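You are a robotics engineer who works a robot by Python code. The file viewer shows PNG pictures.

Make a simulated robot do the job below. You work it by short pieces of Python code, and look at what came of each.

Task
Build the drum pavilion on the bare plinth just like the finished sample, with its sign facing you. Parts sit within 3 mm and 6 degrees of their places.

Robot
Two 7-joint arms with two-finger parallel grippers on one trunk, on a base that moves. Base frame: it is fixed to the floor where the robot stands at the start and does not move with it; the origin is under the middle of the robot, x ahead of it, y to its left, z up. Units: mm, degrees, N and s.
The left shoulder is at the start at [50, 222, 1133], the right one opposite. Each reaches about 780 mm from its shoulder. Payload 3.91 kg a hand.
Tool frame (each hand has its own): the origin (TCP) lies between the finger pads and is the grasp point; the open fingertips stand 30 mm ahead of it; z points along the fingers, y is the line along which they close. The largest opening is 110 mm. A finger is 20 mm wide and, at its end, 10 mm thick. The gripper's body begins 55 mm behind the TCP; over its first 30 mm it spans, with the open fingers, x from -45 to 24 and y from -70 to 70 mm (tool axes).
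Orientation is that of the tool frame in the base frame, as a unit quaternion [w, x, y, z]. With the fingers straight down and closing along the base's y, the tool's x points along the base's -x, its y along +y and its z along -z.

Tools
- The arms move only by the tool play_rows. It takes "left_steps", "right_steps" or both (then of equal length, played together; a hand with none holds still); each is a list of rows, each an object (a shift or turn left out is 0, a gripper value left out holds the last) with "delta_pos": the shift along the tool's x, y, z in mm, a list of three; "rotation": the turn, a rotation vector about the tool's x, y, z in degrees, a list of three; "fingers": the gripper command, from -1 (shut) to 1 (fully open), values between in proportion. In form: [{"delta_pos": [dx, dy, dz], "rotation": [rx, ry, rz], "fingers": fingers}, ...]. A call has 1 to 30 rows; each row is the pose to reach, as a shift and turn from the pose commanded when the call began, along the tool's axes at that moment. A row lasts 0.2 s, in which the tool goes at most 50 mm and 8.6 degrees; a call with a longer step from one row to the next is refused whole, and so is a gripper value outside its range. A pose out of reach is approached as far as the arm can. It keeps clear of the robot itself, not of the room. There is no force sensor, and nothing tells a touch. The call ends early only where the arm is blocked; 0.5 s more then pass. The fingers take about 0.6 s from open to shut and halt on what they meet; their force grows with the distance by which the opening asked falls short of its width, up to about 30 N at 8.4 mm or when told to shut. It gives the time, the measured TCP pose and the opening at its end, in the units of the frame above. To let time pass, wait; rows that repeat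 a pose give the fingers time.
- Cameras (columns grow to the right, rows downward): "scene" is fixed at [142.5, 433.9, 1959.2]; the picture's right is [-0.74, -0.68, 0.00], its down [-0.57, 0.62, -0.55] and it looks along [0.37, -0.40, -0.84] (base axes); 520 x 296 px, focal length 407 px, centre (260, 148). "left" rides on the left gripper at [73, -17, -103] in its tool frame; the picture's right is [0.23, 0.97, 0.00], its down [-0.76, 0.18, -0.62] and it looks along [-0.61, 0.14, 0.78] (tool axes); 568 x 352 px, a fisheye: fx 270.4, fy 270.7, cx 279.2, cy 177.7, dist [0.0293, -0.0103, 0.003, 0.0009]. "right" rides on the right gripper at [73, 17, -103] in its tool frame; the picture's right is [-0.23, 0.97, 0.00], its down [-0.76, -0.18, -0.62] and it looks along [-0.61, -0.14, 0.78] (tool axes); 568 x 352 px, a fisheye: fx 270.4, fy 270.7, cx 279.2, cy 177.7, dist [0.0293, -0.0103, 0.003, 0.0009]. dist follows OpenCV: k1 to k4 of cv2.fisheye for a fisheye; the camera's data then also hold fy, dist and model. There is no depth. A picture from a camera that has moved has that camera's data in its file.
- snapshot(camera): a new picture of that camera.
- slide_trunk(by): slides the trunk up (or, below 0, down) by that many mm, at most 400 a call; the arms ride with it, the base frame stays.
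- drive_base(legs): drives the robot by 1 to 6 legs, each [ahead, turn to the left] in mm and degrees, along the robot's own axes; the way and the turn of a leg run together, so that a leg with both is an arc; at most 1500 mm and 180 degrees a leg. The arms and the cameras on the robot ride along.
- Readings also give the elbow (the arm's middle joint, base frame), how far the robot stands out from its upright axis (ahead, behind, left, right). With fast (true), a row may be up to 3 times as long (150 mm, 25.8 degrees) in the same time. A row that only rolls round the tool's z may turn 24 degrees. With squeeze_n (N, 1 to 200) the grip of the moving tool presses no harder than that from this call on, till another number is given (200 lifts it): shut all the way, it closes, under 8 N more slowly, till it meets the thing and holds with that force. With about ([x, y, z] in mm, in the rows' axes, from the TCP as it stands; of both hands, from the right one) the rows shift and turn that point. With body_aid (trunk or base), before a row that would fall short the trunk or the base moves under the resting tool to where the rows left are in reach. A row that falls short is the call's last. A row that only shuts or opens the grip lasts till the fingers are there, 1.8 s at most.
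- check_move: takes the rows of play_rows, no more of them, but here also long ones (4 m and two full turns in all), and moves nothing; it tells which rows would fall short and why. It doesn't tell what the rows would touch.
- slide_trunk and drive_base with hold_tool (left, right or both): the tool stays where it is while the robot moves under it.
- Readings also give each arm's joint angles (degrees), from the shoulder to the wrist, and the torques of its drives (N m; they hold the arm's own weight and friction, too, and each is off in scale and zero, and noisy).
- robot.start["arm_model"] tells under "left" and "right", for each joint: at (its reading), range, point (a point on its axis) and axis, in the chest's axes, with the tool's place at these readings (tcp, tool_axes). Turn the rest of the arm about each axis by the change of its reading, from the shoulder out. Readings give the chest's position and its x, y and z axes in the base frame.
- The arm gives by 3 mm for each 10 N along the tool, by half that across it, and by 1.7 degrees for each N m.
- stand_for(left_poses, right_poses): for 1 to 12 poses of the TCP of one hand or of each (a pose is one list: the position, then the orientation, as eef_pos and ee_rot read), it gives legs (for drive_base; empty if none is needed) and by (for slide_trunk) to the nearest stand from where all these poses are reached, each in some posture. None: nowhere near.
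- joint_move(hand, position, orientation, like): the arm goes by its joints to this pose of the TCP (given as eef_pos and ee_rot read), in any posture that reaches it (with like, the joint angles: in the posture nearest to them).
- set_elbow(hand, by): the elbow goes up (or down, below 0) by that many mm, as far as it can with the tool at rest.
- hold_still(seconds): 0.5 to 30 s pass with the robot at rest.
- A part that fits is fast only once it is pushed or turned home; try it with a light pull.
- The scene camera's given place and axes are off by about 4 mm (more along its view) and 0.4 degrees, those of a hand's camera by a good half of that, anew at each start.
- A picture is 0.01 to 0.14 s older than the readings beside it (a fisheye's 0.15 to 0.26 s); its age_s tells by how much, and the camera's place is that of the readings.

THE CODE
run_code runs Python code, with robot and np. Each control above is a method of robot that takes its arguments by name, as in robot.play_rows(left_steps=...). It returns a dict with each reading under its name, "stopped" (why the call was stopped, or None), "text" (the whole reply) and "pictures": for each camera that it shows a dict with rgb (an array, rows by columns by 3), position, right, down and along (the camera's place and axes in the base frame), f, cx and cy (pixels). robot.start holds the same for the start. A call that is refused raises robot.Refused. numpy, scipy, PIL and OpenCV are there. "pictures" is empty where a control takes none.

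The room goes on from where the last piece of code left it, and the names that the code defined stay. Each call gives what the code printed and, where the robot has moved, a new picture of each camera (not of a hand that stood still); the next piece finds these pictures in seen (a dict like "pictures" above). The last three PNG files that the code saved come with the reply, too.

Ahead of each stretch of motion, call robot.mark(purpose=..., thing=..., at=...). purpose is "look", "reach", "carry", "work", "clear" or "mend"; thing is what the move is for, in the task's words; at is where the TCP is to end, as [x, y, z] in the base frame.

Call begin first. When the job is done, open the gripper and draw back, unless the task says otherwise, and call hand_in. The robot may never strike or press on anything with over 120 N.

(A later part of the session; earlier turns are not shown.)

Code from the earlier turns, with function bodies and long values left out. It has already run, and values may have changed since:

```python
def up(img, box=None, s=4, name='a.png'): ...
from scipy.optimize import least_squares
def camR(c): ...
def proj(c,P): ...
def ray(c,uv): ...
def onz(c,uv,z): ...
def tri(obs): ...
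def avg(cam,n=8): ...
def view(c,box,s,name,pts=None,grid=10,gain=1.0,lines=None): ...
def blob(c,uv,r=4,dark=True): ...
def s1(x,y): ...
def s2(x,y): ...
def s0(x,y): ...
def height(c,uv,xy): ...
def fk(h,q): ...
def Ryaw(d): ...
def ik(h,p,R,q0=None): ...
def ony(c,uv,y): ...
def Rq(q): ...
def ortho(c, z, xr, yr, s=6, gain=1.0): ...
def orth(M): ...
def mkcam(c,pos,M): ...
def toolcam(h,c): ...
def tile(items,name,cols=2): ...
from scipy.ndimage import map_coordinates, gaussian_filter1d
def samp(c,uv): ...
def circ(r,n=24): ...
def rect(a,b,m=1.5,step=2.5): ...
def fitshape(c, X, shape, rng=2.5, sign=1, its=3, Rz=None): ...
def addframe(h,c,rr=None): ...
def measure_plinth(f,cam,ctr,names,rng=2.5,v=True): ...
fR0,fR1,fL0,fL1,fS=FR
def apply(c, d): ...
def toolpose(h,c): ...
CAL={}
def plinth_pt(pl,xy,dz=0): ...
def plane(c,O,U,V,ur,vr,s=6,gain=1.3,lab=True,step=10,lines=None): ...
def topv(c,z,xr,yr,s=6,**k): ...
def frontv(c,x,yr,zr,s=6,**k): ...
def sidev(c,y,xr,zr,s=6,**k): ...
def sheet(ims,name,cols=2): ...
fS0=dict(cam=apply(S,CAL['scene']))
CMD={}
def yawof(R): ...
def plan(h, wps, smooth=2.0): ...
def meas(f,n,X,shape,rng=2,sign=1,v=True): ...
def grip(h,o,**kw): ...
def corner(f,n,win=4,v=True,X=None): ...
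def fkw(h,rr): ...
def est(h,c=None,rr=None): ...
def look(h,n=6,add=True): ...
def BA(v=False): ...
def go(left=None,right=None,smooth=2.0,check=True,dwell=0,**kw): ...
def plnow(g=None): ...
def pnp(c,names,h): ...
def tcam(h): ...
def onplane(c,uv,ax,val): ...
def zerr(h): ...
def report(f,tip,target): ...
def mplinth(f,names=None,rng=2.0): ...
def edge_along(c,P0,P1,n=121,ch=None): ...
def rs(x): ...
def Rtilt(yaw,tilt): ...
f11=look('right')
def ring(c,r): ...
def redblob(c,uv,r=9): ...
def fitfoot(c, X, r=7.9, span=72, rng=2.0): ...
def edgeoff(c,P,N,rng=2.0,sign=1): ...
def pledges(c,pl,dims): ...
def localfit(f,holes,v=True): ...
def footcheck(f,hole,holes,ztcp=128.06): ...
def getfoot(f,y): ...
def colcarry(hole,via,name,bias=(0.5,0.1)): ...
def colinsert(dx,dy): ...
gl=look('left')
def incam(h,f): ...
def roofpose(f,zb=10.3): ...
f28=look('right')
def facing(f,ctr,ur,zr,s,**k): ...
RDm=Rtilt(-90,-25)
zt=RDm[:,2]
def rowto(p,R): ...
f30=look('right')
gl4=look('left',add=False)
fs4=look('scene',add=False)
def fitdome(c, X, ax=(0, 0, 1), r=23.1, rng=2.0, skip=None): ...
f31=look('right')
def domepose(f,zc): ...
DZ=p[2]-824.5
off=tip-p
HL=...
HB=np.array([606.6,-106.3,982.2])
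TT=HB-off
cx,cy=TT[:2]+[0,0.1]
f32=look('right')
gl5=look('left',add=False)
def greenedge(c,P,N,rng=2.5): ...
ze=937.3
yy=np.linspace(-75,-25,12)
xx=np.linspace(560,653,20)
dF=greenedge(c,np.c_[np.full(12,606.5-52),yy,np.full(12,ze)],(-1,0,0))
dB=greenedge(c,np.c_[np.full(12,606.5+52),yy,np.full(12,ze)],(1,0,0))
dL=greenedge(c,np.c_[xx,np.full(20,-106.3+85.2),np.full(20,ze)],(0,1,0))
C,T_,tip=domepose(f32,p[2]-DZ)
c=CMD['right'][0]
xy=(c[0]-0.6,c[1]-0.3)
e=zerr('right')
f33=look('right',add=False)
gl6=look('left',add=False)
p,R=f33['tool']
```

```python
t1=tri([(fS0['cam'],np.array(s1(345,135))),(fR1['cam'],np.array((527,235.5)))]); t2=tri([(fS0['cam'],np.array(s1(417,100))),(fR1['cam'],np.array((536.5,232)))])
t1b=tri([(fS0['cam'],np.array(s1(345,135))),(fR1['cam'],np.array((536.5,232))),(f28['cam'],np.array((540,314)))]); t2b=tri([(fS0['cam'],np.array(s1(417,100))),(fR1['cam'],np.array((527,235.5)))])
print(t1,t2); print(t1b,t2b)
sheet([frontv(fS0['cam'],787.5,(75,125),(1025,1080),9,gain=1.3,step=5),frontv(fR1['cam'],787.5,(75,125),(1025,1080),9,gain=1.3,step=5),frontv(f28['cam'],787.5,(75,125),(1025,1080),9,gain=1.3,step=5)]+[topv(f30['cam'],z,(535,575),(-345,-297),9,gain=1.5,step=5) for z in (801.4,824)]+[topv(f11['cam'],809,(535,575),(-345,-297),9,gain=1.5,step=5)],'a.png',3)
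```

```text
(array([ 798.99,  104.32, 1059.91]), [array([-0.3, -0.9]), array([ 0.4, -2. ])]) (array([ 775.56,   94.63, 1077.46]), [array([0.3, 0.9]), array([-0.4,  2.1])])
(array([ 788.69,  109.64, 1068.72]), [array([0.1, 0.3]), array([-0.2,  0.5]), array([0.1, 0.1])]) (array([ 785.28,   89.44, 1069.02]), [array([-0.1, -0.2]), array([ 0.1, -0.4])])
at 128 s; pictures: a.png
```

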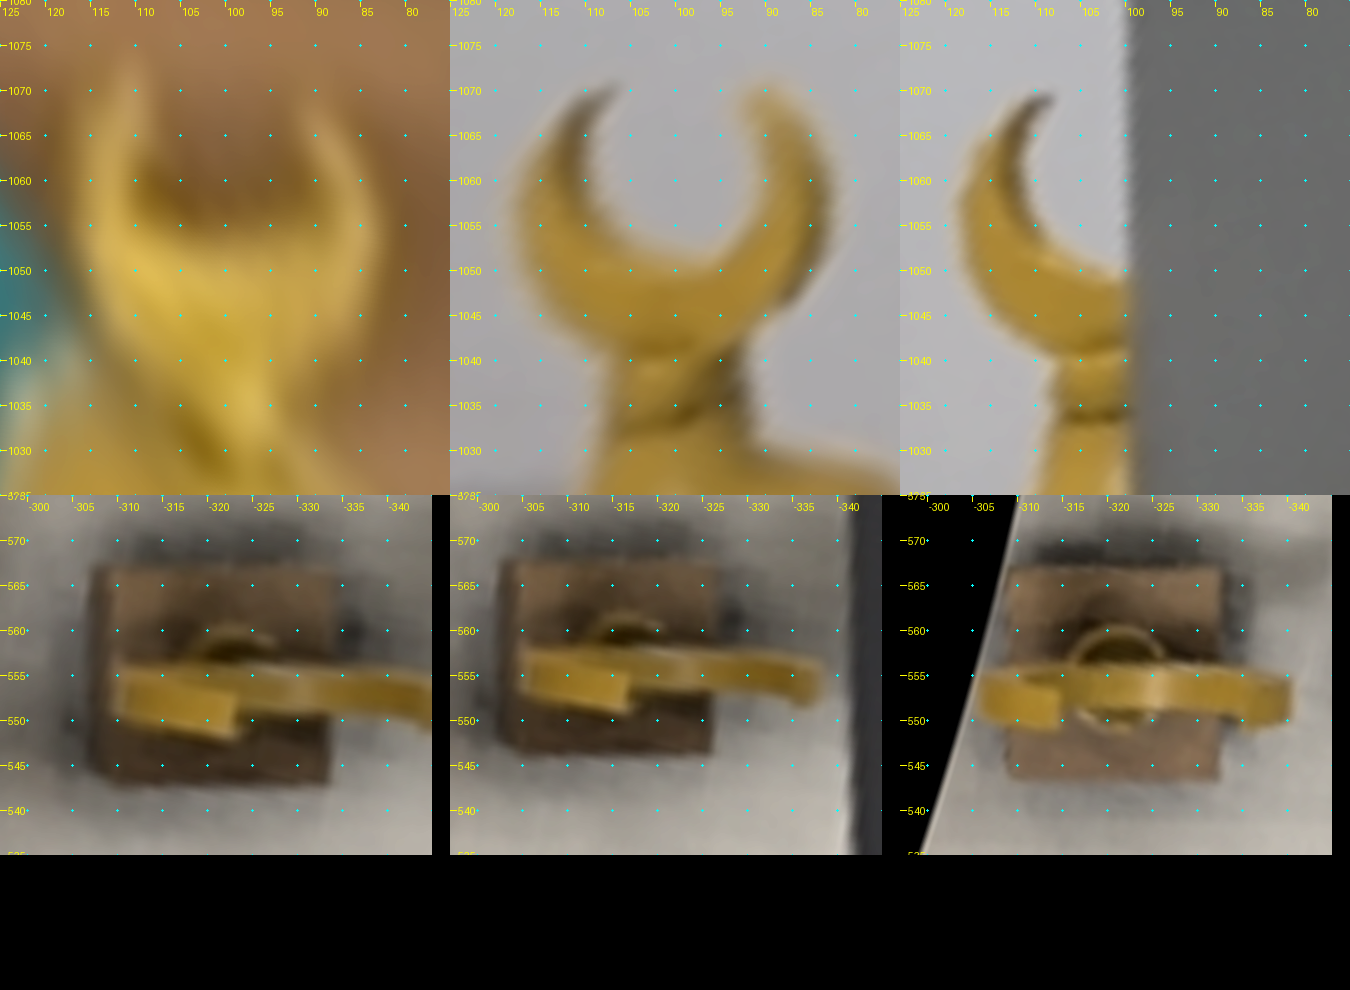

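```python
robot.mark(purpose='clear',thing='dome',at=[607,-135,1070])
grip('right',60)
GC=np.array([554.9,-321.6,812.8])-30*zt; print(GC)
robot.mark(purpose='reach',thing='crescent',at=GC.tolist())
c=CMD['right'][0]
go(right=[(c-45*zt+[0,0,8],None,None,18),((590,-215,1070),None,45,40),((555,-345,985),None,24,45),(GC-70*zt,None,22,35),(GC-36*zt,None,None,14)],dwell=2)
f34=look('right'); gl7=look('left',add=False)
gl7['cam']=gl['cam']|{'rgb':gl7['c']['rgb']}; gl7['cam'].pop('_f',None)
view(f34['c'],(180,20,380,200),6,'r.png',gain=1.4,grid=10)
sheet([topv(f34['cam'],z,(535,575),(-345,-297),9,gain=1.5,step=5) for z in (801.4,824)]+[facing(gl7,(606.5,-105.9),(-30,30),(965,1045),6,gain=1.3,step=5)],'a.png',3)
```

```text
right grip t 128.2 pos [606.5, -114.0, 1018.6] err [-0.5 -0.3 -0.4] open 59.4 None
[ 554.9  -334.28  839.99]
right rows 18 t 131.9 pos [555.7, -347.2, 872.9] err [0.8 2.3 0.3] rot [ 19.85  19.34 -88.36] open 22.7 q [72.1, 90.6, -88.7, 113.0, -71.5, 66.2, -75.4] tq [5.72, 3.33, 4.82, 0.26, 0.38, -0.05, 0.03] stopped None
right tool [ 555.2  -349.09  872.81] [ 19.78  19.37 -88.29] minus cmd [0.3  0.41 0.2 ] torq [5.72, 3.33, 4.82, 0.26, 0.38, -0.05, 0.03]
left tool [ 616.7   131.26 1053.88] [ -5.45 -19.59 -29.74] minus cmd [ 1.7   1.26 -1.12] torq [10.42, -1.2, 5.15, -1.23, -0.17, -0.3, 0.0]
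at 132 s; pictures: scene, right, r.png, a.png
```

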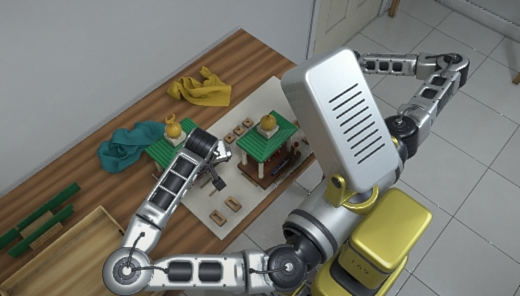

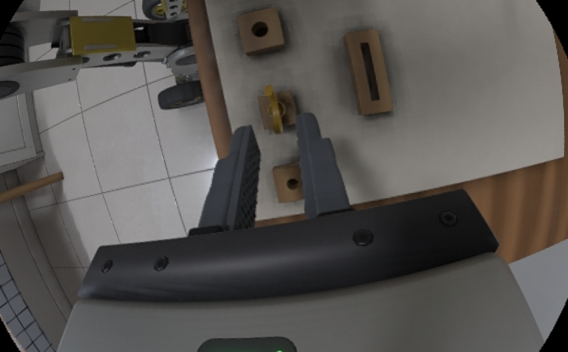

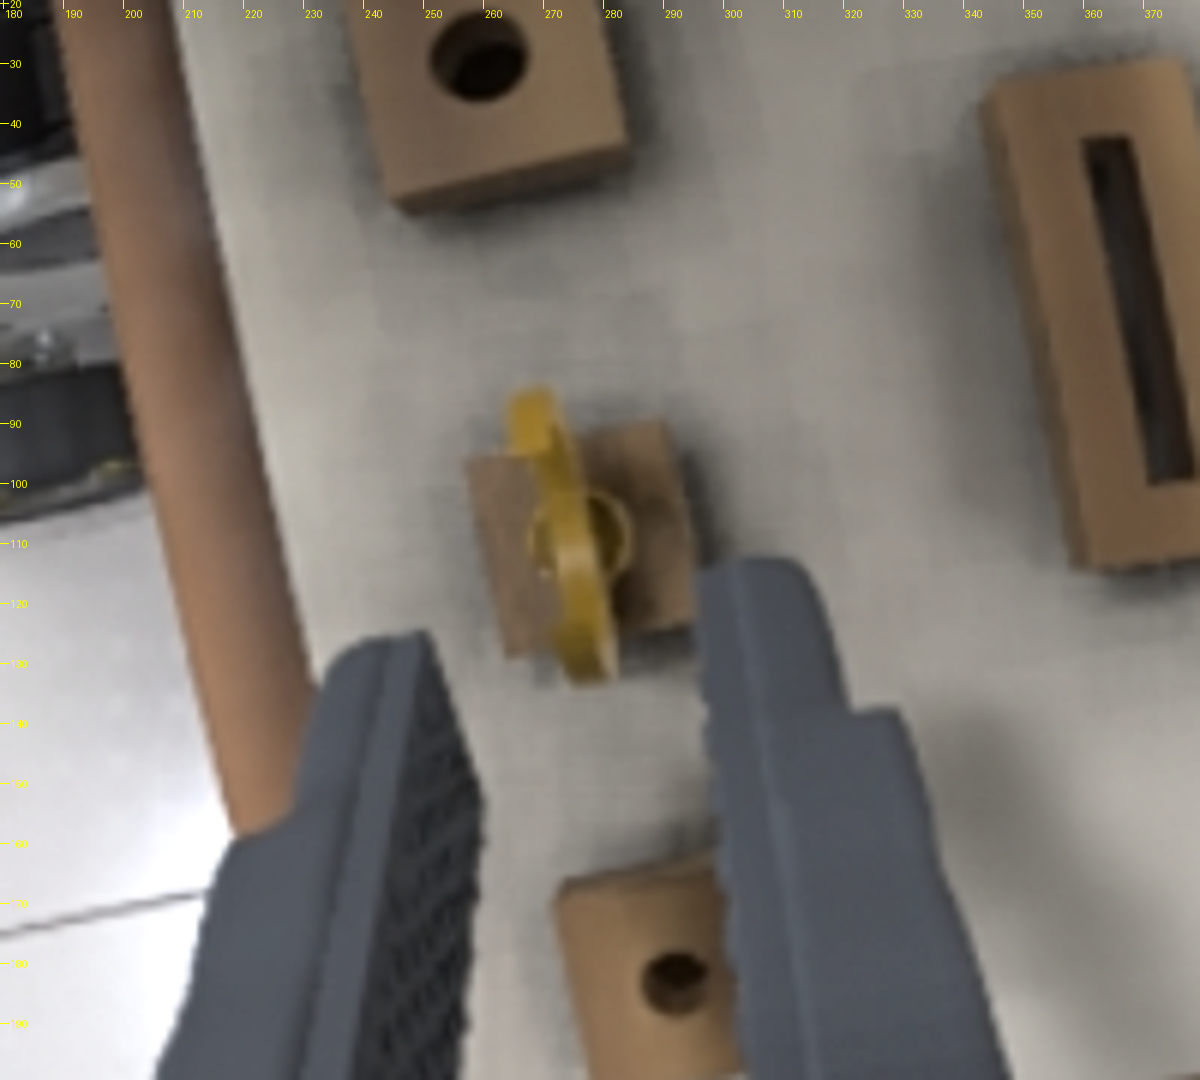

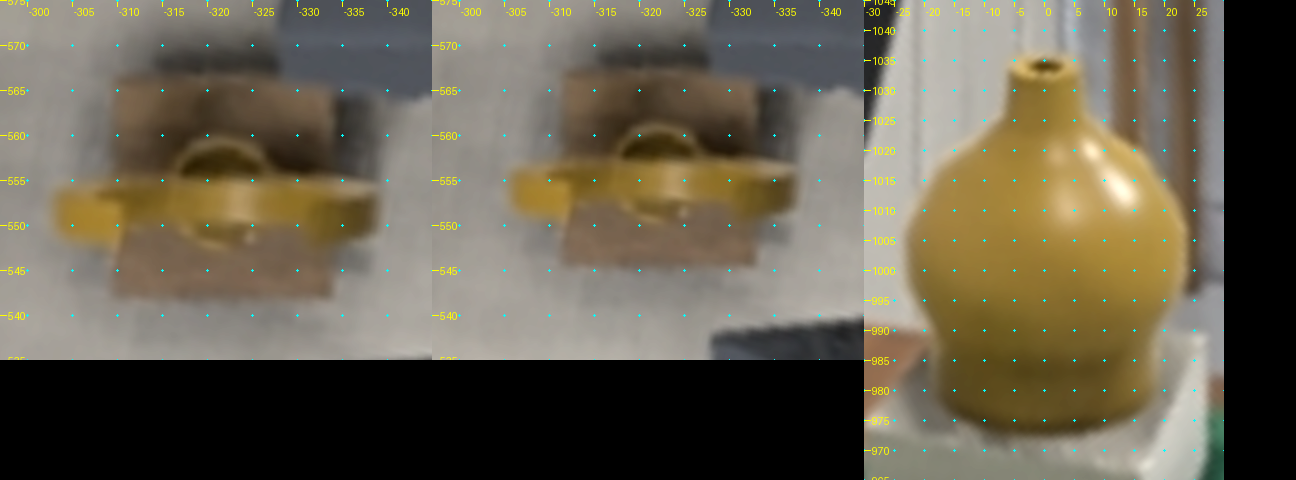

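```python
c=f34['cam']
HD=fitshape(c,onz(c,(259.3,28.7),801.4)[0],circ(5.3),1.8); HM=fitshape(c,onz(c,(292,183.3),801.4)[0],circ(3.9),1.5); SG=fitshape(c,onz(c,(369.5,71),801.4)[0],rect(2.5,20.5),1.8); SQ=fitshape(c,(554.4,-321.7,801.4),rect(12,12,m=1.5,step=2),1.5); print(HD,HM,SG,SQ)
go(right=[(GC+[-0.6,-0.6,0],None,16,10)],smooth=1.5)
grip('right',0)
f35=look('right')
view(f35['c'],(200,40,380,200),6.5,'r.png',gain=1.5,grid=10)
c=f35['cam']; print(fitshape(c,HD[0],circ(5.3),2),fitshape(c,SG[0],rect(2.5,20.5),2))
sheet([topv(c,z,(535,575),(-345,-297),12,gain=1.7,step=5) for z in (801.4,824)],'a.png',2)
```

```text
(array([ 554.15, -261.22,  801.4 ]), np.float64(0.5712067761298304), np.float64(0.08513086907452604)) (array([ 553.75, -377.13,  801.4 ]), np.float64(0.22292468397663137), np.float64(0.23507553133219217)) (array([ 624.67, -306.66,  801.4 ]), np.float64(0.6284869133851071), np.float64(0.10105092700572578)) (array([ 553.26, -321.16,  801.4 ]), np.float64(-0.4007847365037003), np.float64(0.8001208009169511))
right rows 6 t 133.6 pos [554.5, -334.5, 839.9] err [ 0.2  0.4 -0.1] rot [ 19.84  19.46 -88.19] open 15.9 q [68.6, 87.8, -91.1, 112.9, -74.3, 60.3, -74.4] tq [5.96, 3.73, 4.68, 0.67, 0.32, -0.11, 0.04] stopped None
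right grip t 134.2 pos [554.5, -334.5, 839.9] err [ 0.2  0.4 -0.1] open 3.3 None
right tool [ 554.91 -335.25  840.15] [ 19.82  19.38 -88.23] minus cmd [ 0.61 -0.37  0.16] torq [5.75, 3.08, 4.63, 0.52, 0.32, -0.11, 0.05]
(array([ 554.94, -261.02,  801.4 ]), np.float64(0.5768063260072275), np.float64(0.08128163596535139)) (array([ 625.23, -306.3 ,  801.4 ]), np.float64(0.6316437930621569), np.float64(0.14893174114308655))
at 134 s; pictures: scene, right, r.png, a.png
```

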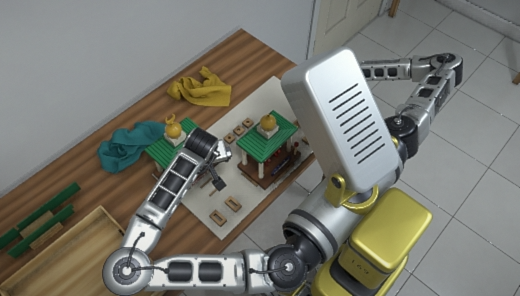

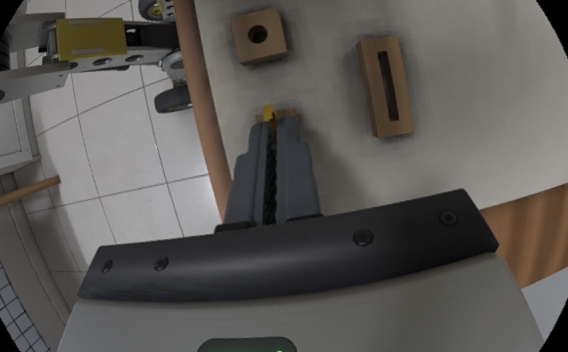

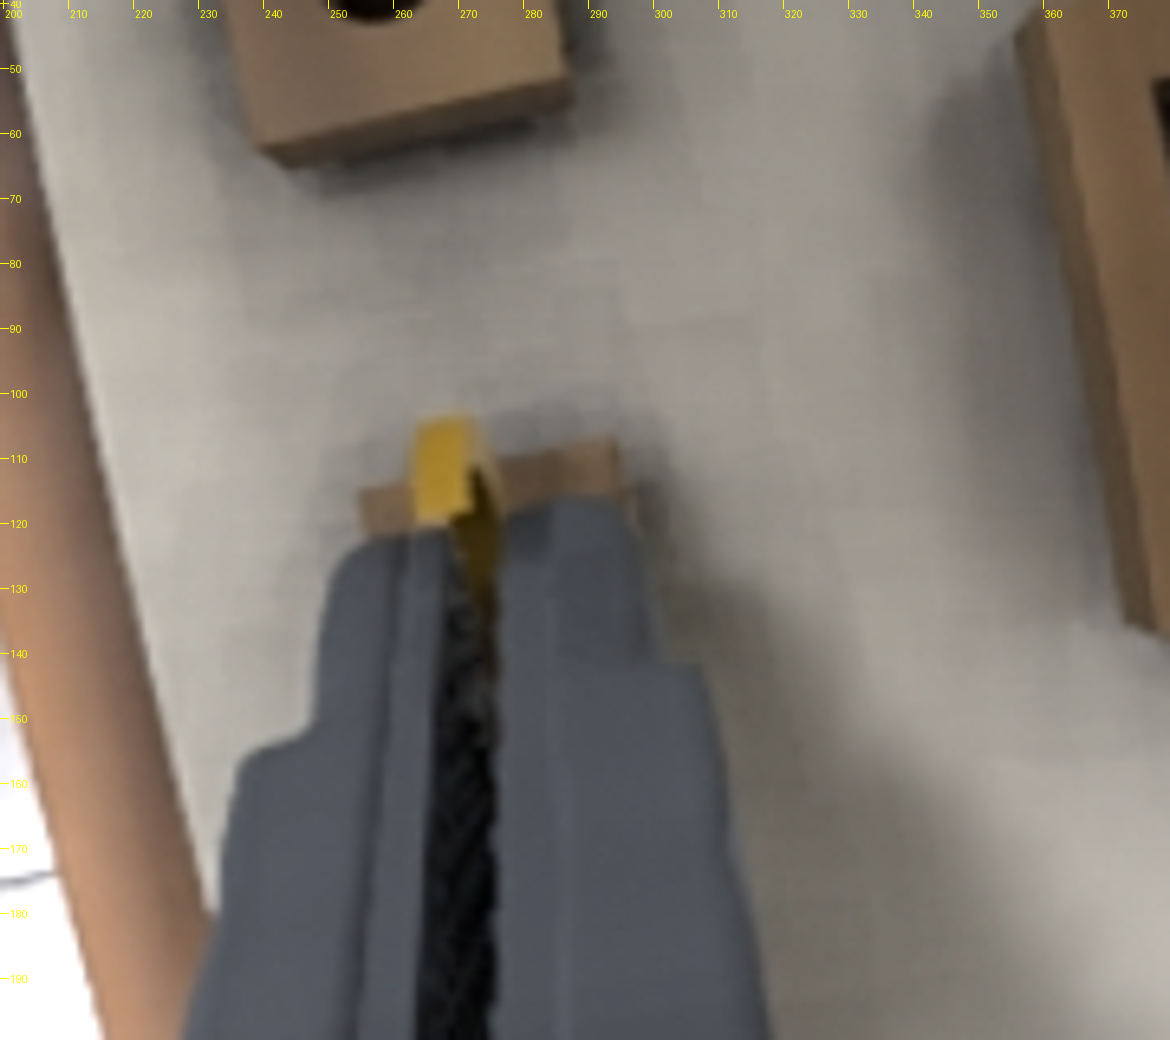

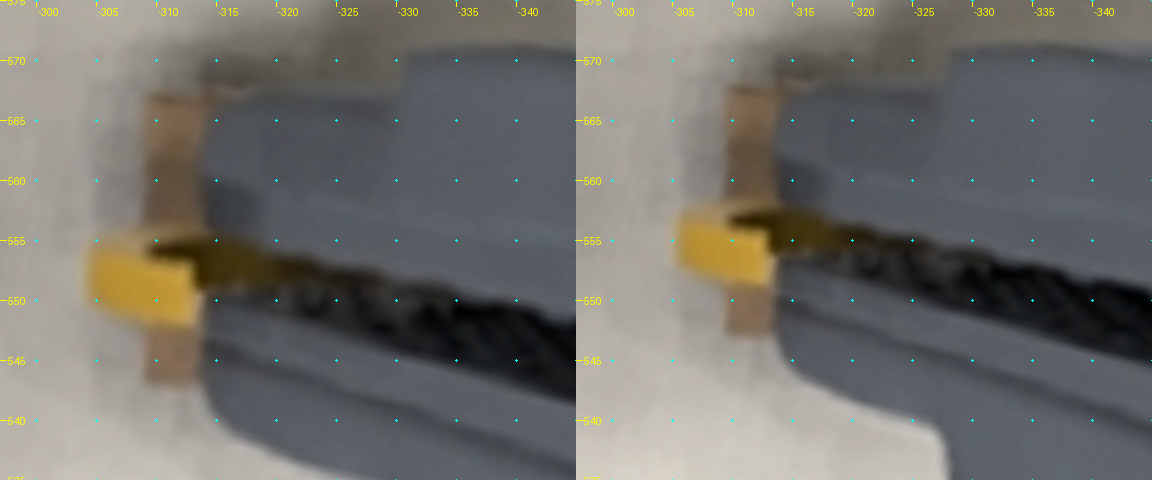

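```python
p,R=f35['tool']; PEG=R.T@(np.array([555.1,-321.2,801.4])-p); print(PEG)
fs5=look('scene',add=False); print('dome top',tri([(gl['cam'],blob(gl7['c'],proj(gl['cam'],(606.4,-106,1034))[0],3)),(fs5['cam'],blob(fs5['c'],proj(fs5['cam'],(606.4,-106,1034))[0],2))]))
robot.mark(purpose='carry',thing='crescent',at=[606.2,-120.1,1071.8])
c=CMD['right'][0]; cx,cy=606.0,-119.7
go(right=[((c[0],c[1],865),None,None,13),((c[0]+3,c[1]+5,1020),None,None,42),((578,-245,1115),None,None,42),((cx,cy,1120),None,None,38),((cx,cy,1101),None,None,12),((cx,cy,1091.5),None,None,6)],dwell=2)
f36=look('right'); gl8=look('left',add=False); gl8['cam']=gl['cam']|{'rgb':gl8['c']['rgb']}; gl8['cam'].pop('_f',None)
view(f36['c'],(180,20,380,200),6,'r.png',gain=1.3,grid=10)
sheet([facing(gl8,(606.5,-105.9),(-25,25),(1015,1095),12,gain=1.2,step=5)],'a.png',1)
```

```text
[-3.64  0.01 41.05]
dome top (array([ 606.25, -106.01, 1033.04]), [array([-0.2, -0.3]), array([-0.1, -0.1])])
right rows 20 t 138.3 pos [604.2, -119.7, 1091.9] err [-1.8  0.   0.4] rot [ 19.59  19.72 -88.35] open 3.3 q [101.1, 50.7, -76.1, 113.0, -63.8, 84.6, -23.4] tq [10.64, -0.35, 4.8, -1.58, 0.16, -0.36, 0.05] stopped None
right tool [ 604.5  -120.64 1092.06] [ 19.62  19.79 -88.33] minus cmd [-1.5  -0.94  0.56] torq [10.64, -0.35, 4.8, -1.58, 0.16, -0.36, 0.05]
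left tool [ 616.72  131.3  1053.99] [ -5.46 -19.6  -29.71] minus cmd [ 1.72  1.3  -1.01] torq [10.53, -0.68, 5.51, -1.04, -0.16, -0.29, 0.04]
at 138 s; pictures: scene, right, r.png, a.png
```

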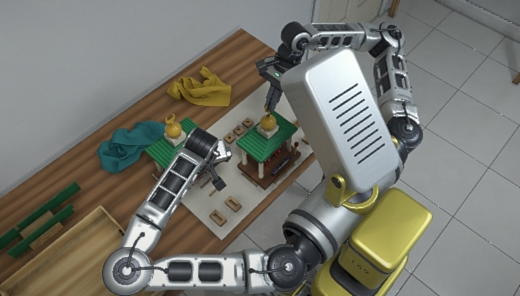

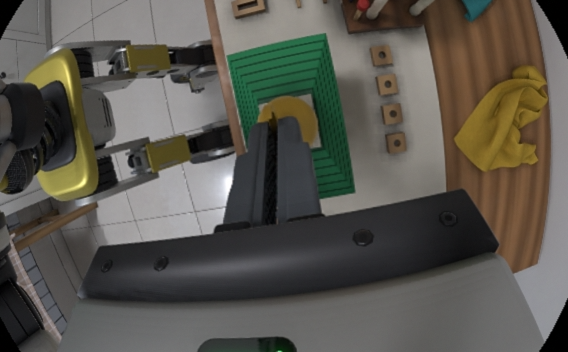

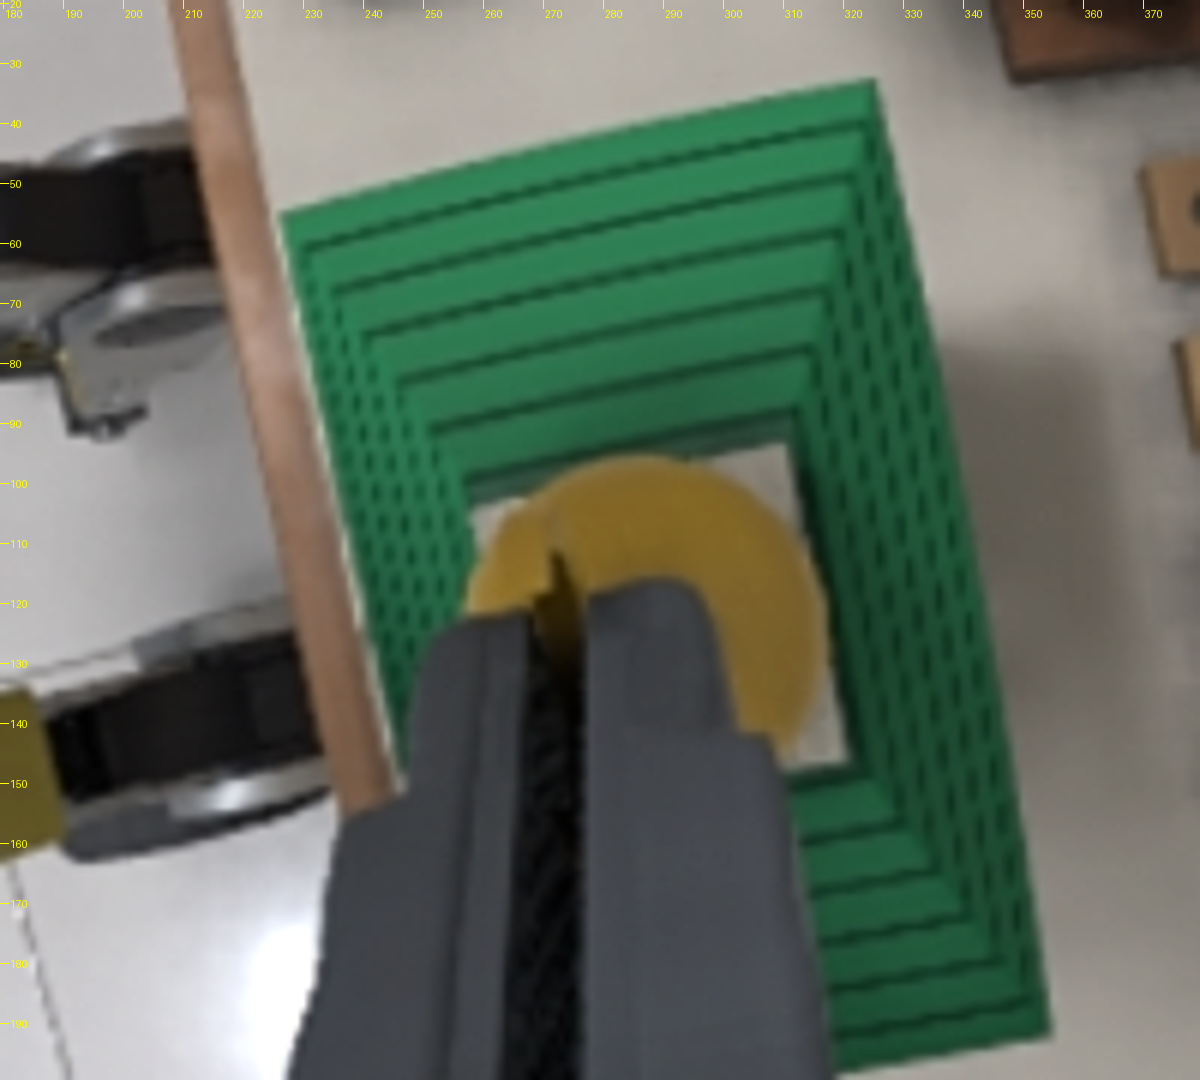

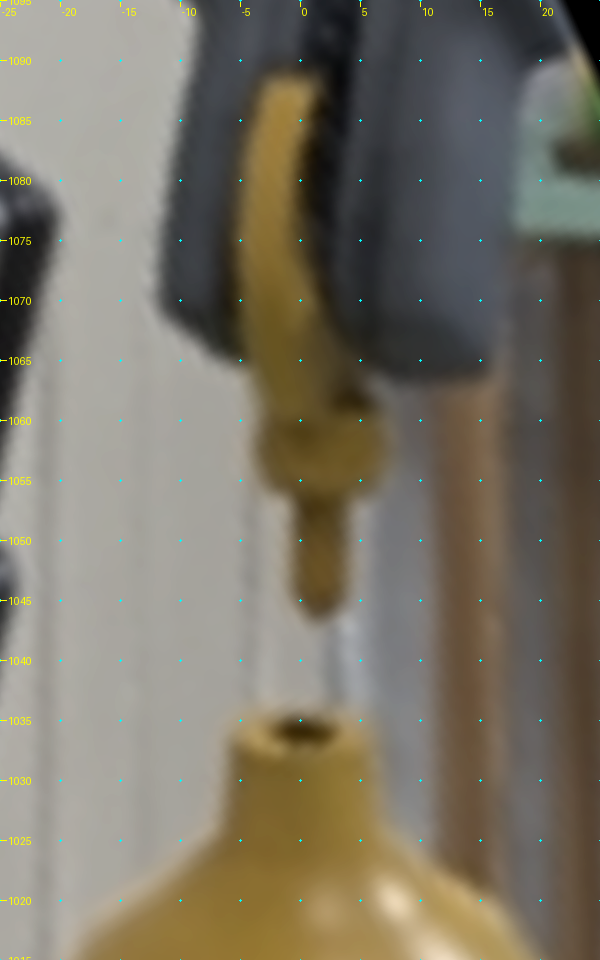

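```python
def domearc(c,X,r=23.7):
    X=np.array(X,float); a=np.radians(np.arange(-25,150,4.)); N=np.c_[np.cos(a),np.sin(a),0*a]; t=np.linspace(-2,2,41)
    for it in range(4):
        Q=X+N[:,None]*(r+t)[None,:,None]; I=samp(c,proj(c,Q.reshape(-1,3)).reshape(len(a),41,2)); y=I[...,0]-I[...,2]
        G=gaussian_filter1d(-np.gradient(y,axis=1),2,axis=1); W=np.clip(G-.6*G.max(1,keepdims=True),0,None); d=(W*t).sum(1)/(W.sum(1)+1e-9)
        s=least_squares(lambda x:np.c_[N[:,:2],np.ones(len(a))]@x-d,np.zeros(3),loss='soft_l1',f_scale=.15); X[:2]+=s.x[:2]
    return X,round(s.x[2],2),round(float(np.median(np.abs(s.fun))),2)
print('reference',domearc(f30['cam'],(554.8,-261.1,824.5)),fitshape(f30['cam'],(554.9,-261.1,855.1),circ(2.85),1.2)[0])
def lateral(g,z0,z1,dark):
    im=np.array(facing(g,(606.5,-105.9),(-9,9),(z0,z1),10,gain=1,lab=False)).astype(float); u=-9+np.arange(im.shape[1])/10
    v=(im[...,0]-im[...,2]).mean(0)/(im.sum(2).mean(0)) if not dark else -im.sum(2).mean(0)
    w=np.clip(v-(v.max()+np.median(v))/2,0,None); return (w*u).sum()/w.sum()
def crescheck(f,g):
    p,R=f['tool']; D,gr,e=domearc(f['cam'],(606.3,-106,1003.5)); peg=p+R@PEG
    cs=onz(f['cam'],BC,982.2) if BC is not None else None
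    print('dome',D,gr,e,'peg',peg,'move',(D-peg)[:2]); return (D-peg)[:2]
BC=None
m=crescheck(f36,gl8); print('block corners',onz(f36['cam'],[(257.7,104.2),(310.3,93.2),(321.2,146.5)],982.2))
print('left view: peg',lateral(gl8,1046,1052,False),'hole',lateral(gl8,1033.2,1034.8,True))
sheet([topv(c_['cam'],z,(x-12,x+12),(y-5,y+25),18,gain=1.5,step=2) for c_,z,x,y in ((f35,824,555.1,-321.2),(f36,f36['tool'][0][2]-16.15,*(f36['tool'][0]+f36['tool'][1]@PEG)[:2]))],'a.png',2)
```

```text
reference (array([ 554.65, -261.1 ,  824.5 ]), np.float64(0.1), 0.06) [ 554.91 -261.16  855.1 ]
dome [ 605.92 -107.39 1003.5 ] 0.33 0.11 peg [ 604.43 -106.5  1053.35] move [ 1.49 -0.89]
block corners [[ 583.82  -84.26  982.2 ]
 [ 629.54  -84.35  982.2 ]
 [ 629.95 -130.74  982.2 ]]
left view: peg 1.5829970843070846 hole 0.2516211995532839
at 138 s; pictures: a.png
```

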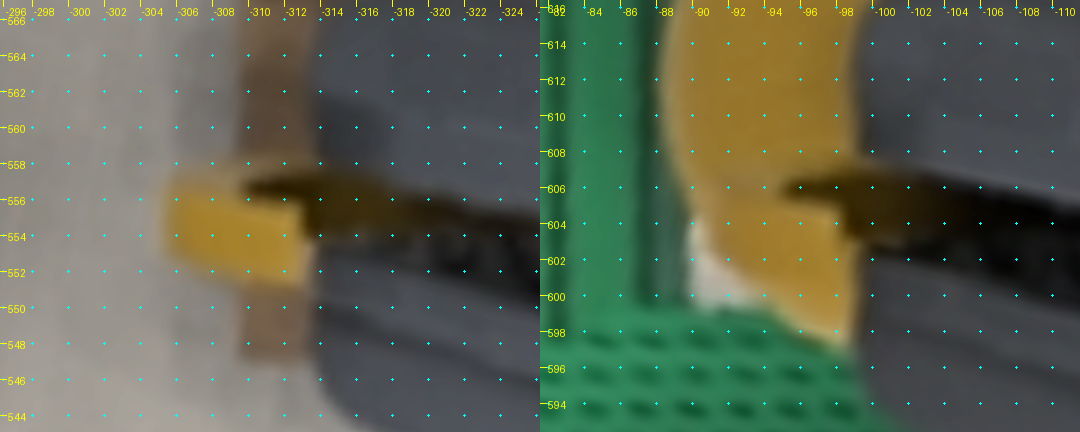

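```python
c=CMD['right'][0]
go(right=[((c[0]+1.2,c[1]-0.8,1088),None,None,4),((c[0]+1.2,c[1]-0.8,1084.5),None,None,4)],smooth=1,dwell=2)
f37=look('right'); gl9=look('left',add=False); gl9['cam']=gl['cam']|{'rgb':gl9['c']['rgb']}; gl9['cam'].pop('_f',None)
m=crescheck(f37,gl9); print('with bias',m+[.26,-.06])
print('left view: peg',lateral(gl9,1039,1045,False),'hole',lateral(gl9,1033.2,1034.5,True))
sheet([facing(gl9,(606.5,-105.9),(-20,20),(1020,1075),14,gain=1.2,step=5)],'a.png',1)
```

```text
right rows 5 t 139.4 pos [606.9, -121.3, 1085.3] err [-0.3 -0.8  0.8] rot [ 19.59  19.72 -88.35] open 3.3 q [100.2, 51.0, -76.5, 113.1, -64.7, 84.0, -24.1] tq [11.03, -0.3, 4.91, -1.33, 0.18, -0.4, 0.07] stopped None
right tool [ 607.47 -121.72 1085.1 ] [ 19.6   19.74 -88.32] minus cmd [ 0.27 -1.22  0.6 ] torq [11.03, -0.3, 4.91, -1.33, 0.18, -0.4, 0.07]
left tool [ 616.69  131.23 1054.03] [ -5.46 -19.6  -29.71] minus cmd [ 1.69  1.23 -0.97] torq [10.47, -1.27, 5.29, -1.17, -0.12, -0.25, 0.01]
dome [ 606.11 -106.82 1003.5 ] 0.37 0.11 peg [ 607.41 -107.61 1046.37] move [-1.3   0.79]
with bias [-1.04  0.73]
left view: peg -0.5143462758747149 hole 0.10243472689412145
at 139 s; pictures: scene, right, a.png
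```

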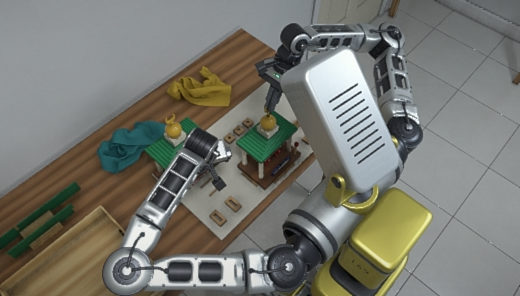

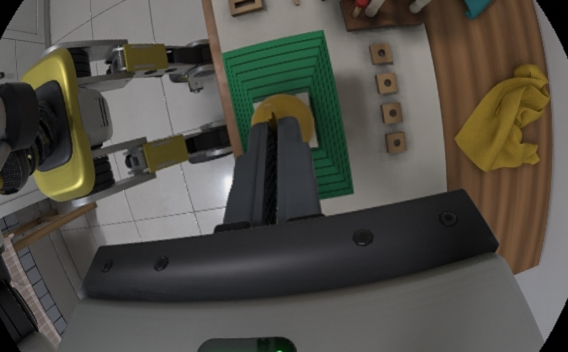

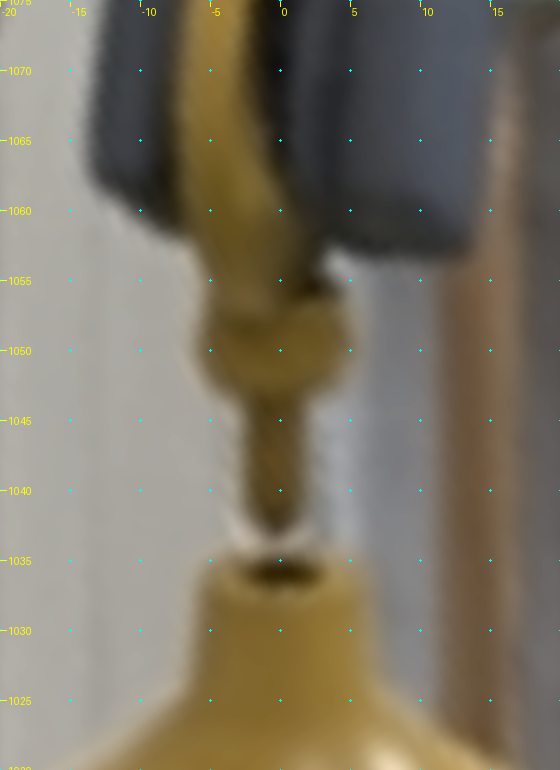

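```python
c=CMD['right'][0]; xy=(c[0]-0.5,c[1]+0.4)
go(right=[((*xy,1078.5),None,None,2.5)],smooth=1,dwell=1)
f38=look('right'); gl10=look('left',add=False); gl10['cam']=gl['cam']|{'rgb':gl10['c']['rgb']}; gl10['cam'].pop('_f',None)
m=crescheck(f38,gl10); print('with bias',m+[.26,-.06])
sheet([facing(gl10,(606.5,-105.9),(-20,20),(1020,1075),14,gain=1.2,step=5)],'a.png',1)
```

```text
right rows 5 t 140.5 pos [607.4, -120.6, 1078.8] err [ 0.7 -0.5  0.3] rot [ 19.59  19.72 -88.35] open 3.3 q [99.5, 51.2, -76.8, 113.7, -65.4, 83.3, -24.1] tq [10.49, -0.31, 4.86, -1.27, 0.13, -0.41, 0.03] stopped None
right tool [ 607.53 -121.19 1078.86] [ 19.62  19.68 -88.32] minus cmd [ 0.83 -1.09  0.36] torq [10.49, -0.31, 4.86, -1.27, 0.13, -0.41, 0.03]
left tool [ 616.72  131.2  1054.03] [ -5.46 -19.6  -29.72] minus cmd [ 1.72  1.2  -0.97] torq [10.66, -1.01, 5.29, -1.33, -0.09, -0.28, 0.01]
dome [ 606.67 -107.48 1003.5 ] 0.27 0.1 peg [ 607.5  -107.09 1040.13] move [-0.83 -0.39]
with bias [-0.57 -0.45]
at 141 s; pictures: scene, right, a.png
```

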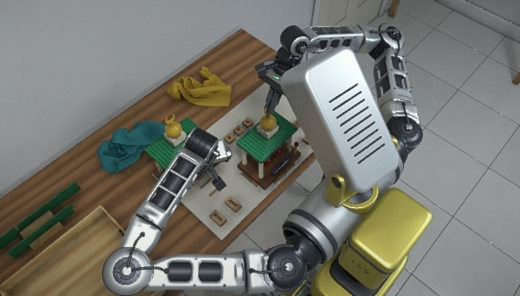

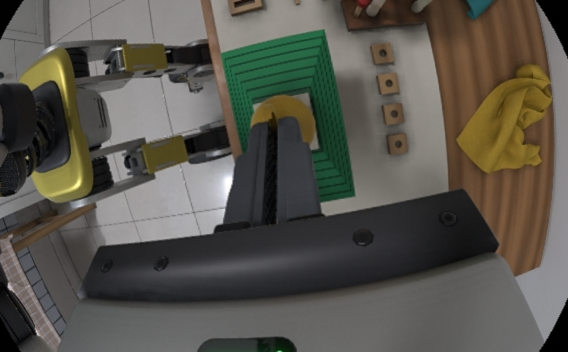

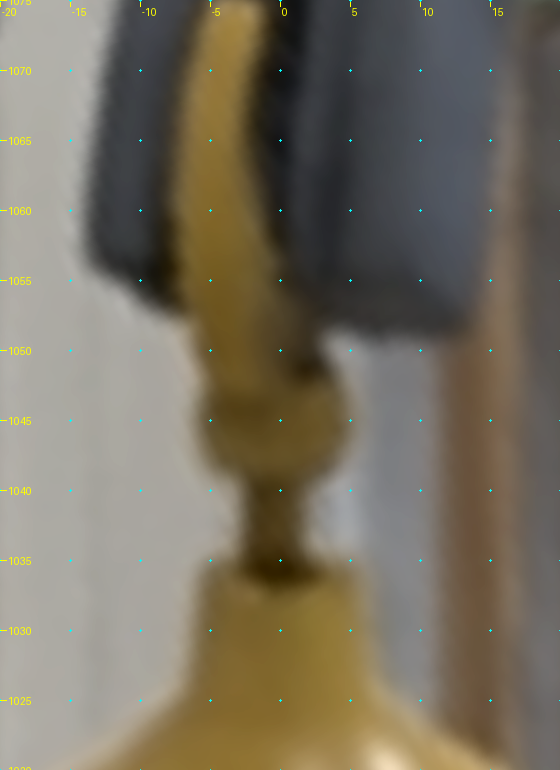

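```python
c=CMD['right'][0]; xy=(c[0]-0.3,c[1]-0.1)
go(right=[((*xy,1070.3),None,None,3)],smooth=1,dwell=1)
f39=look('right',add=False); gl11=look('left',add=False); gl11['cam']=gl['cam']|{'rgb':gl11['c']['rgb']}; gl11['cam'].pop('_f',None)
m=crescheck(f39,gl11)
sheet([facing(gl11,(606.5,-105.9),(-20,20),(1020,1075),14,gain=1.2,step=5)],'a.png',1)
```

```text
right rows 5 t 141.6 pos [606.7, -120.5, 1071.6] err [ 0.3 -0.3  1.3] rot [ 19.86  19.73 -88.41] open 3.3 q [98.5, 51.7, -77.1, 114.6, -66.2, 82.4, -24.2] tq [9.07, -0.2, 4.06, -1.05, 0.09, -0.09, 0.02] stopped None
right tool [ 606.49 -121.21 1071.31] [ 19.82  19.75 -88.32] minus cmd [ 0.09 -1.01  1.01] torq [9.07, -0.2, 4.06, -1.05, 0.09, -0.09, 0.02]
left tool [ 616.51  131.33 1054.21] [ -5.46 -19.62 -29.71] minus cmd [ 1.51  1.33 -0.79] torq [10.53, -1.09, 5.16, -1.28, -0.18, -0.31, 0.01]
dome [ 606.43 -107.32 1003.5 ] 0.32 0.08 peg [ 606.53 -107.   1032.62] move [-0.1  -0.32]
at 142 s; pictures: scene, right, a.png
```

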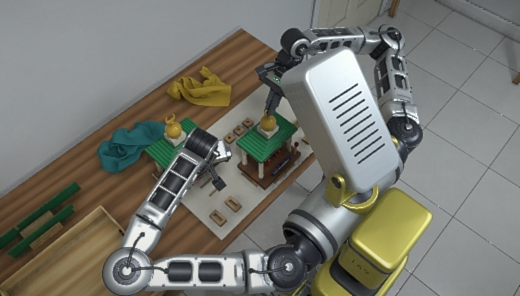

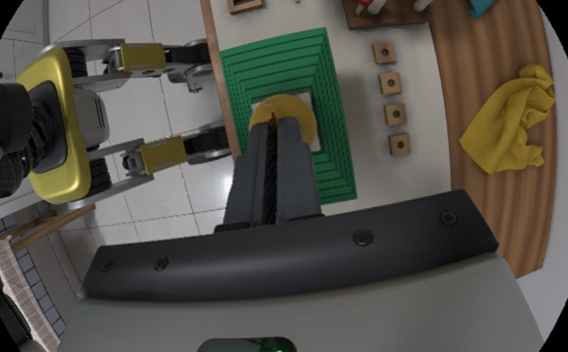

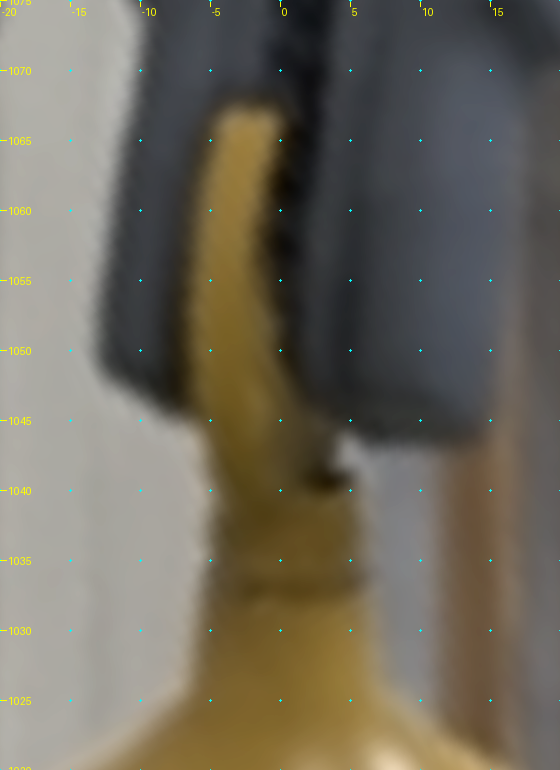

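```python
import inspect
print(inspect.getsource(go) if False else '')
print(CMD)
print(RDm, zt)
g=look('left',add=False)
print(g.keys())
print(g['tool'])
```

```text
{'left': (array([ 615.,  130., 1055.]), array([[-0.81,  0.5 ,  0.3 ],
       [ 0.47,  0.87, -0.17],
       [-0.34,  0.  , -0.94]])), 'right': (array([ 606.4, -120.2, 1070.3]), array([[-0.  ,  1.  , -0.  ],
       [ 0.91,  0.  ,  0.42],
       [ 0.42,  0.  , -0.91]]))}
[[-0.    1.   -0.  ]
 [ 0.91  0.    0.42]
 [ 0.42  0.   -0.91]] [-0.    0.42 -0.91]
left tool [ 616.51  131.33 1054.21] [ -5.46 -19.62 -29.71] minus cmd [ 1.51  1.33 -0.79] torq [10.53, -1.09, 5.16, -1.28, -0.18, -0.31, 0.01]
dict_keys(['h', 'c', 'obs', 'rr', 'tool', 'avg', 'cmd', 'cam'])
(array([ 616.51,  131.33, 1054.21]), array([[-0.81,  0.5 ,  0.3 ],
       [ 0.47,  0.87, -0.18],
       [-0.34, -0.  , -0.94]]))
at 142 s; pictures: none, as the robot has not moved
```

```python
robot.mark(purpose='clear',thing='crescent',at=[570,-300,1110])
r=grip('right',24)
print(r['text'] if isinstance(r,dict) else r)
```

```text
right grip t 142.4 pos [606.5, -120.8, 1071.3] err [ 0.1 -0.6  1. ] open 23.6 None
time_s: 142.4
left_eef_pos: [617.0, 132.3, 1054.4]
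left_ee_rot: [0.168, 0.255, 0.951, -0.047]
left_opening: 109.5
left_joint angles: [108.6, 50.1, -88.1, 124.7, -85.2, 82.2, -133.9]
left_joint torques: [10.67, -1.22, 5.24, -1.27, -0.14, -0.3, 0.04]
left_elbow: [470.8, 435.5, 1194.8]
right_eef_pos: [606.5, -120.8, 1071.3]
right_ee_rot: [-0.155, 0.69, 0.69, 0.154]
right_opening: 23.6
right_joint angles: [98.4, 51.8, -77.1, 114.7, -66.3, 82.2, -24.2]
right_joint torques: [10.35, -0.5, 4.79, -1.19, 0.08, -0.45, 0.0]
right_elbow: [471.7, -447.2, 1162.0]
right joints allow a turn about the tool's z of: [230.0, -150.0]
trunk travel left (down, up): [-370.0, 113.0]
robot x, y, heading: [226.4, 3.2, -0.2]
stands out: [439.0, 293.0, 497.0, 509.0]
chest position: [227.6, -2.2, 1127.2]
chest axes: [[1.0, -0.0014, 0.0], [0.0014, 1.0, 0.0], [0.0, 0.0, 1.0]]
at 142 s; pictures: scene, right
```

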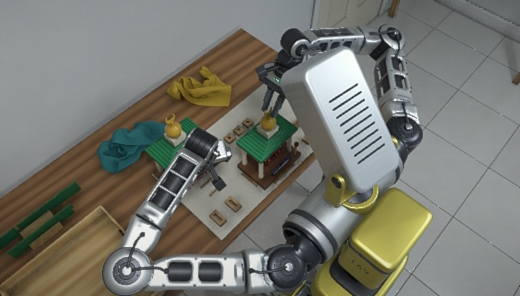

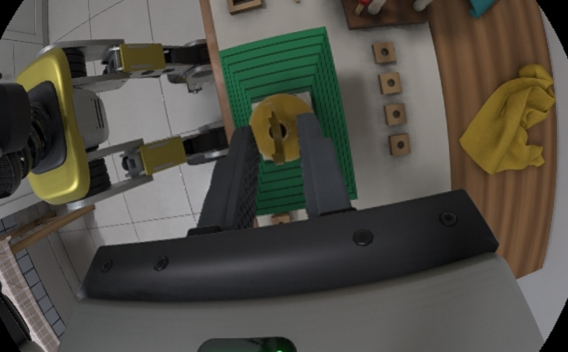

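```python
fr=look('right',add=False)
g=look('left',add=False); g['cam']=gl['cam']|{'rgb':g['c']['rgb']}; g['cam'].pop('_f',None)
view(fr['c'],(235,80,335,180),8,'a.png',gain=1.6)
view(g['c'],(0,0,568,352),2,'b.png',gain=1.3)
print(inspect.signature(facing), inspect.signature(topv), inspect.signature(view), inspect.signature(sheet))
```

```text
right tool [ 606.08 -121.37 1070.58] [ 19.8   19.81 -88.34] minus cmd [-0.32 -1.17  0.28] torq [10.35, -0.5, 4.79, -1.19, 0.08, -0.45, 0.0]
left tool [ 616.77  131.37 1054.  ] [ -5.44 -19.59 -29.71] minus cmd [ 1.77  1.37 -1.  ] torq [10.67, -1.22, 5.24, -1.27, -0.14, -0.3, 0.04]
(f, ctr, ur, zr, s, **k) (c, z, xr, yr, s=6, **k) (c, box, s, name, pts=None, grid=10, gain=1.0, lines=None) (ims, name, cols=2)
at 142 s; pictures: a.png, b.png
```

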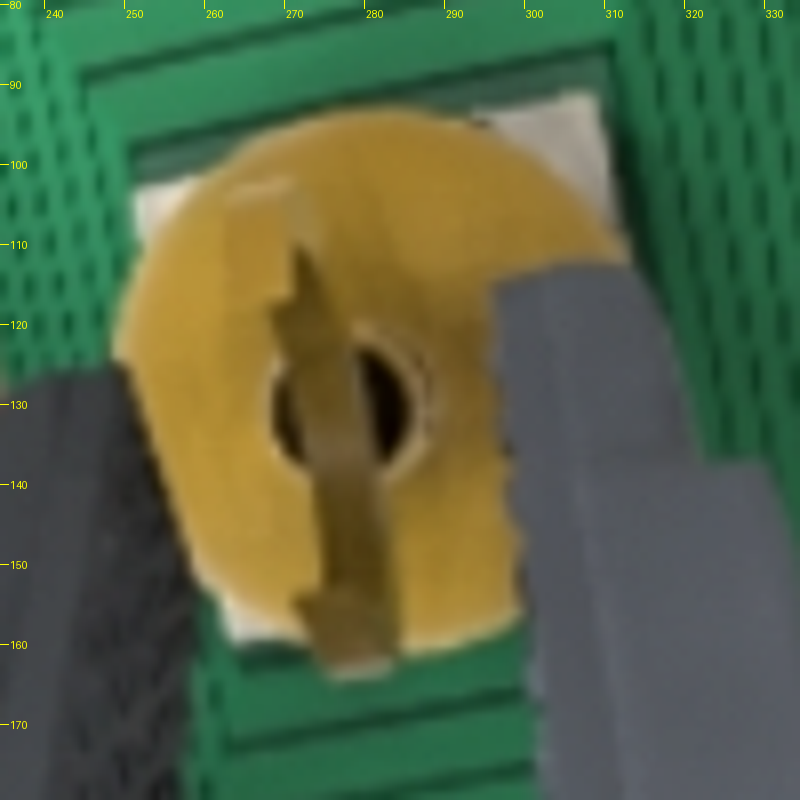

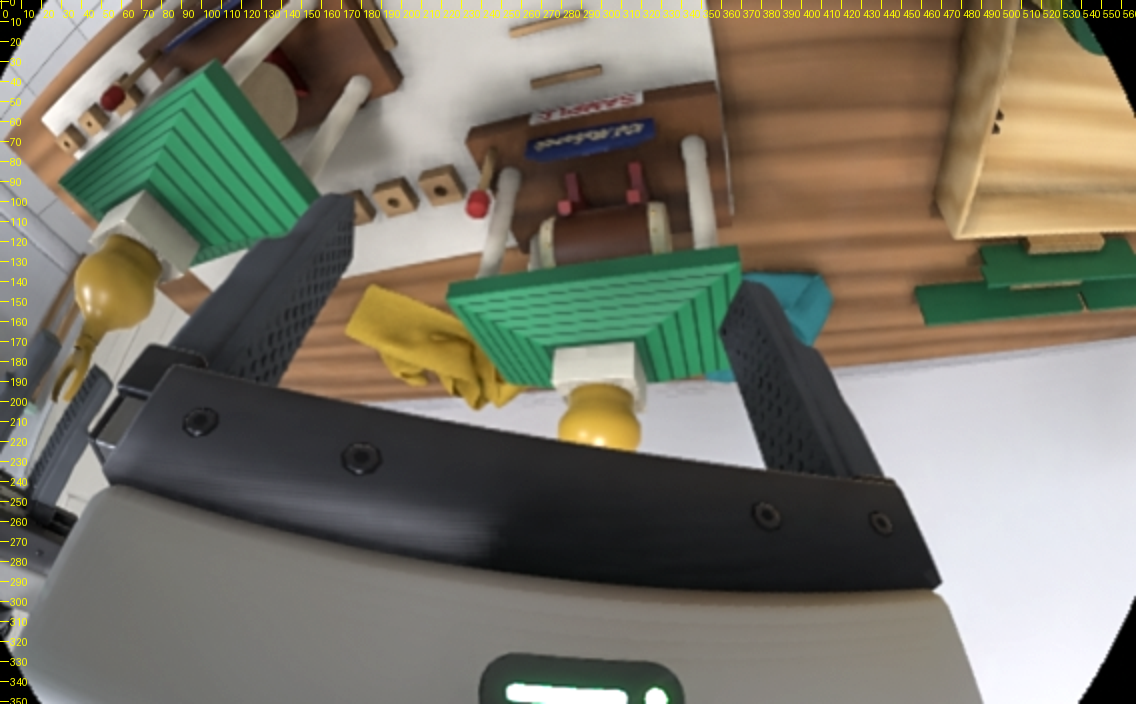

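```python
ims=[topv(fr['cam'],1068,(580,632),(-132,-80),12,gain=1.6), topv(fr['cam'],937,(540,670),(-200,-10),4,gain=1.3)]
sheet(ims,'a.png',2)
```

```text
at 142 s; pictures: a.png
```

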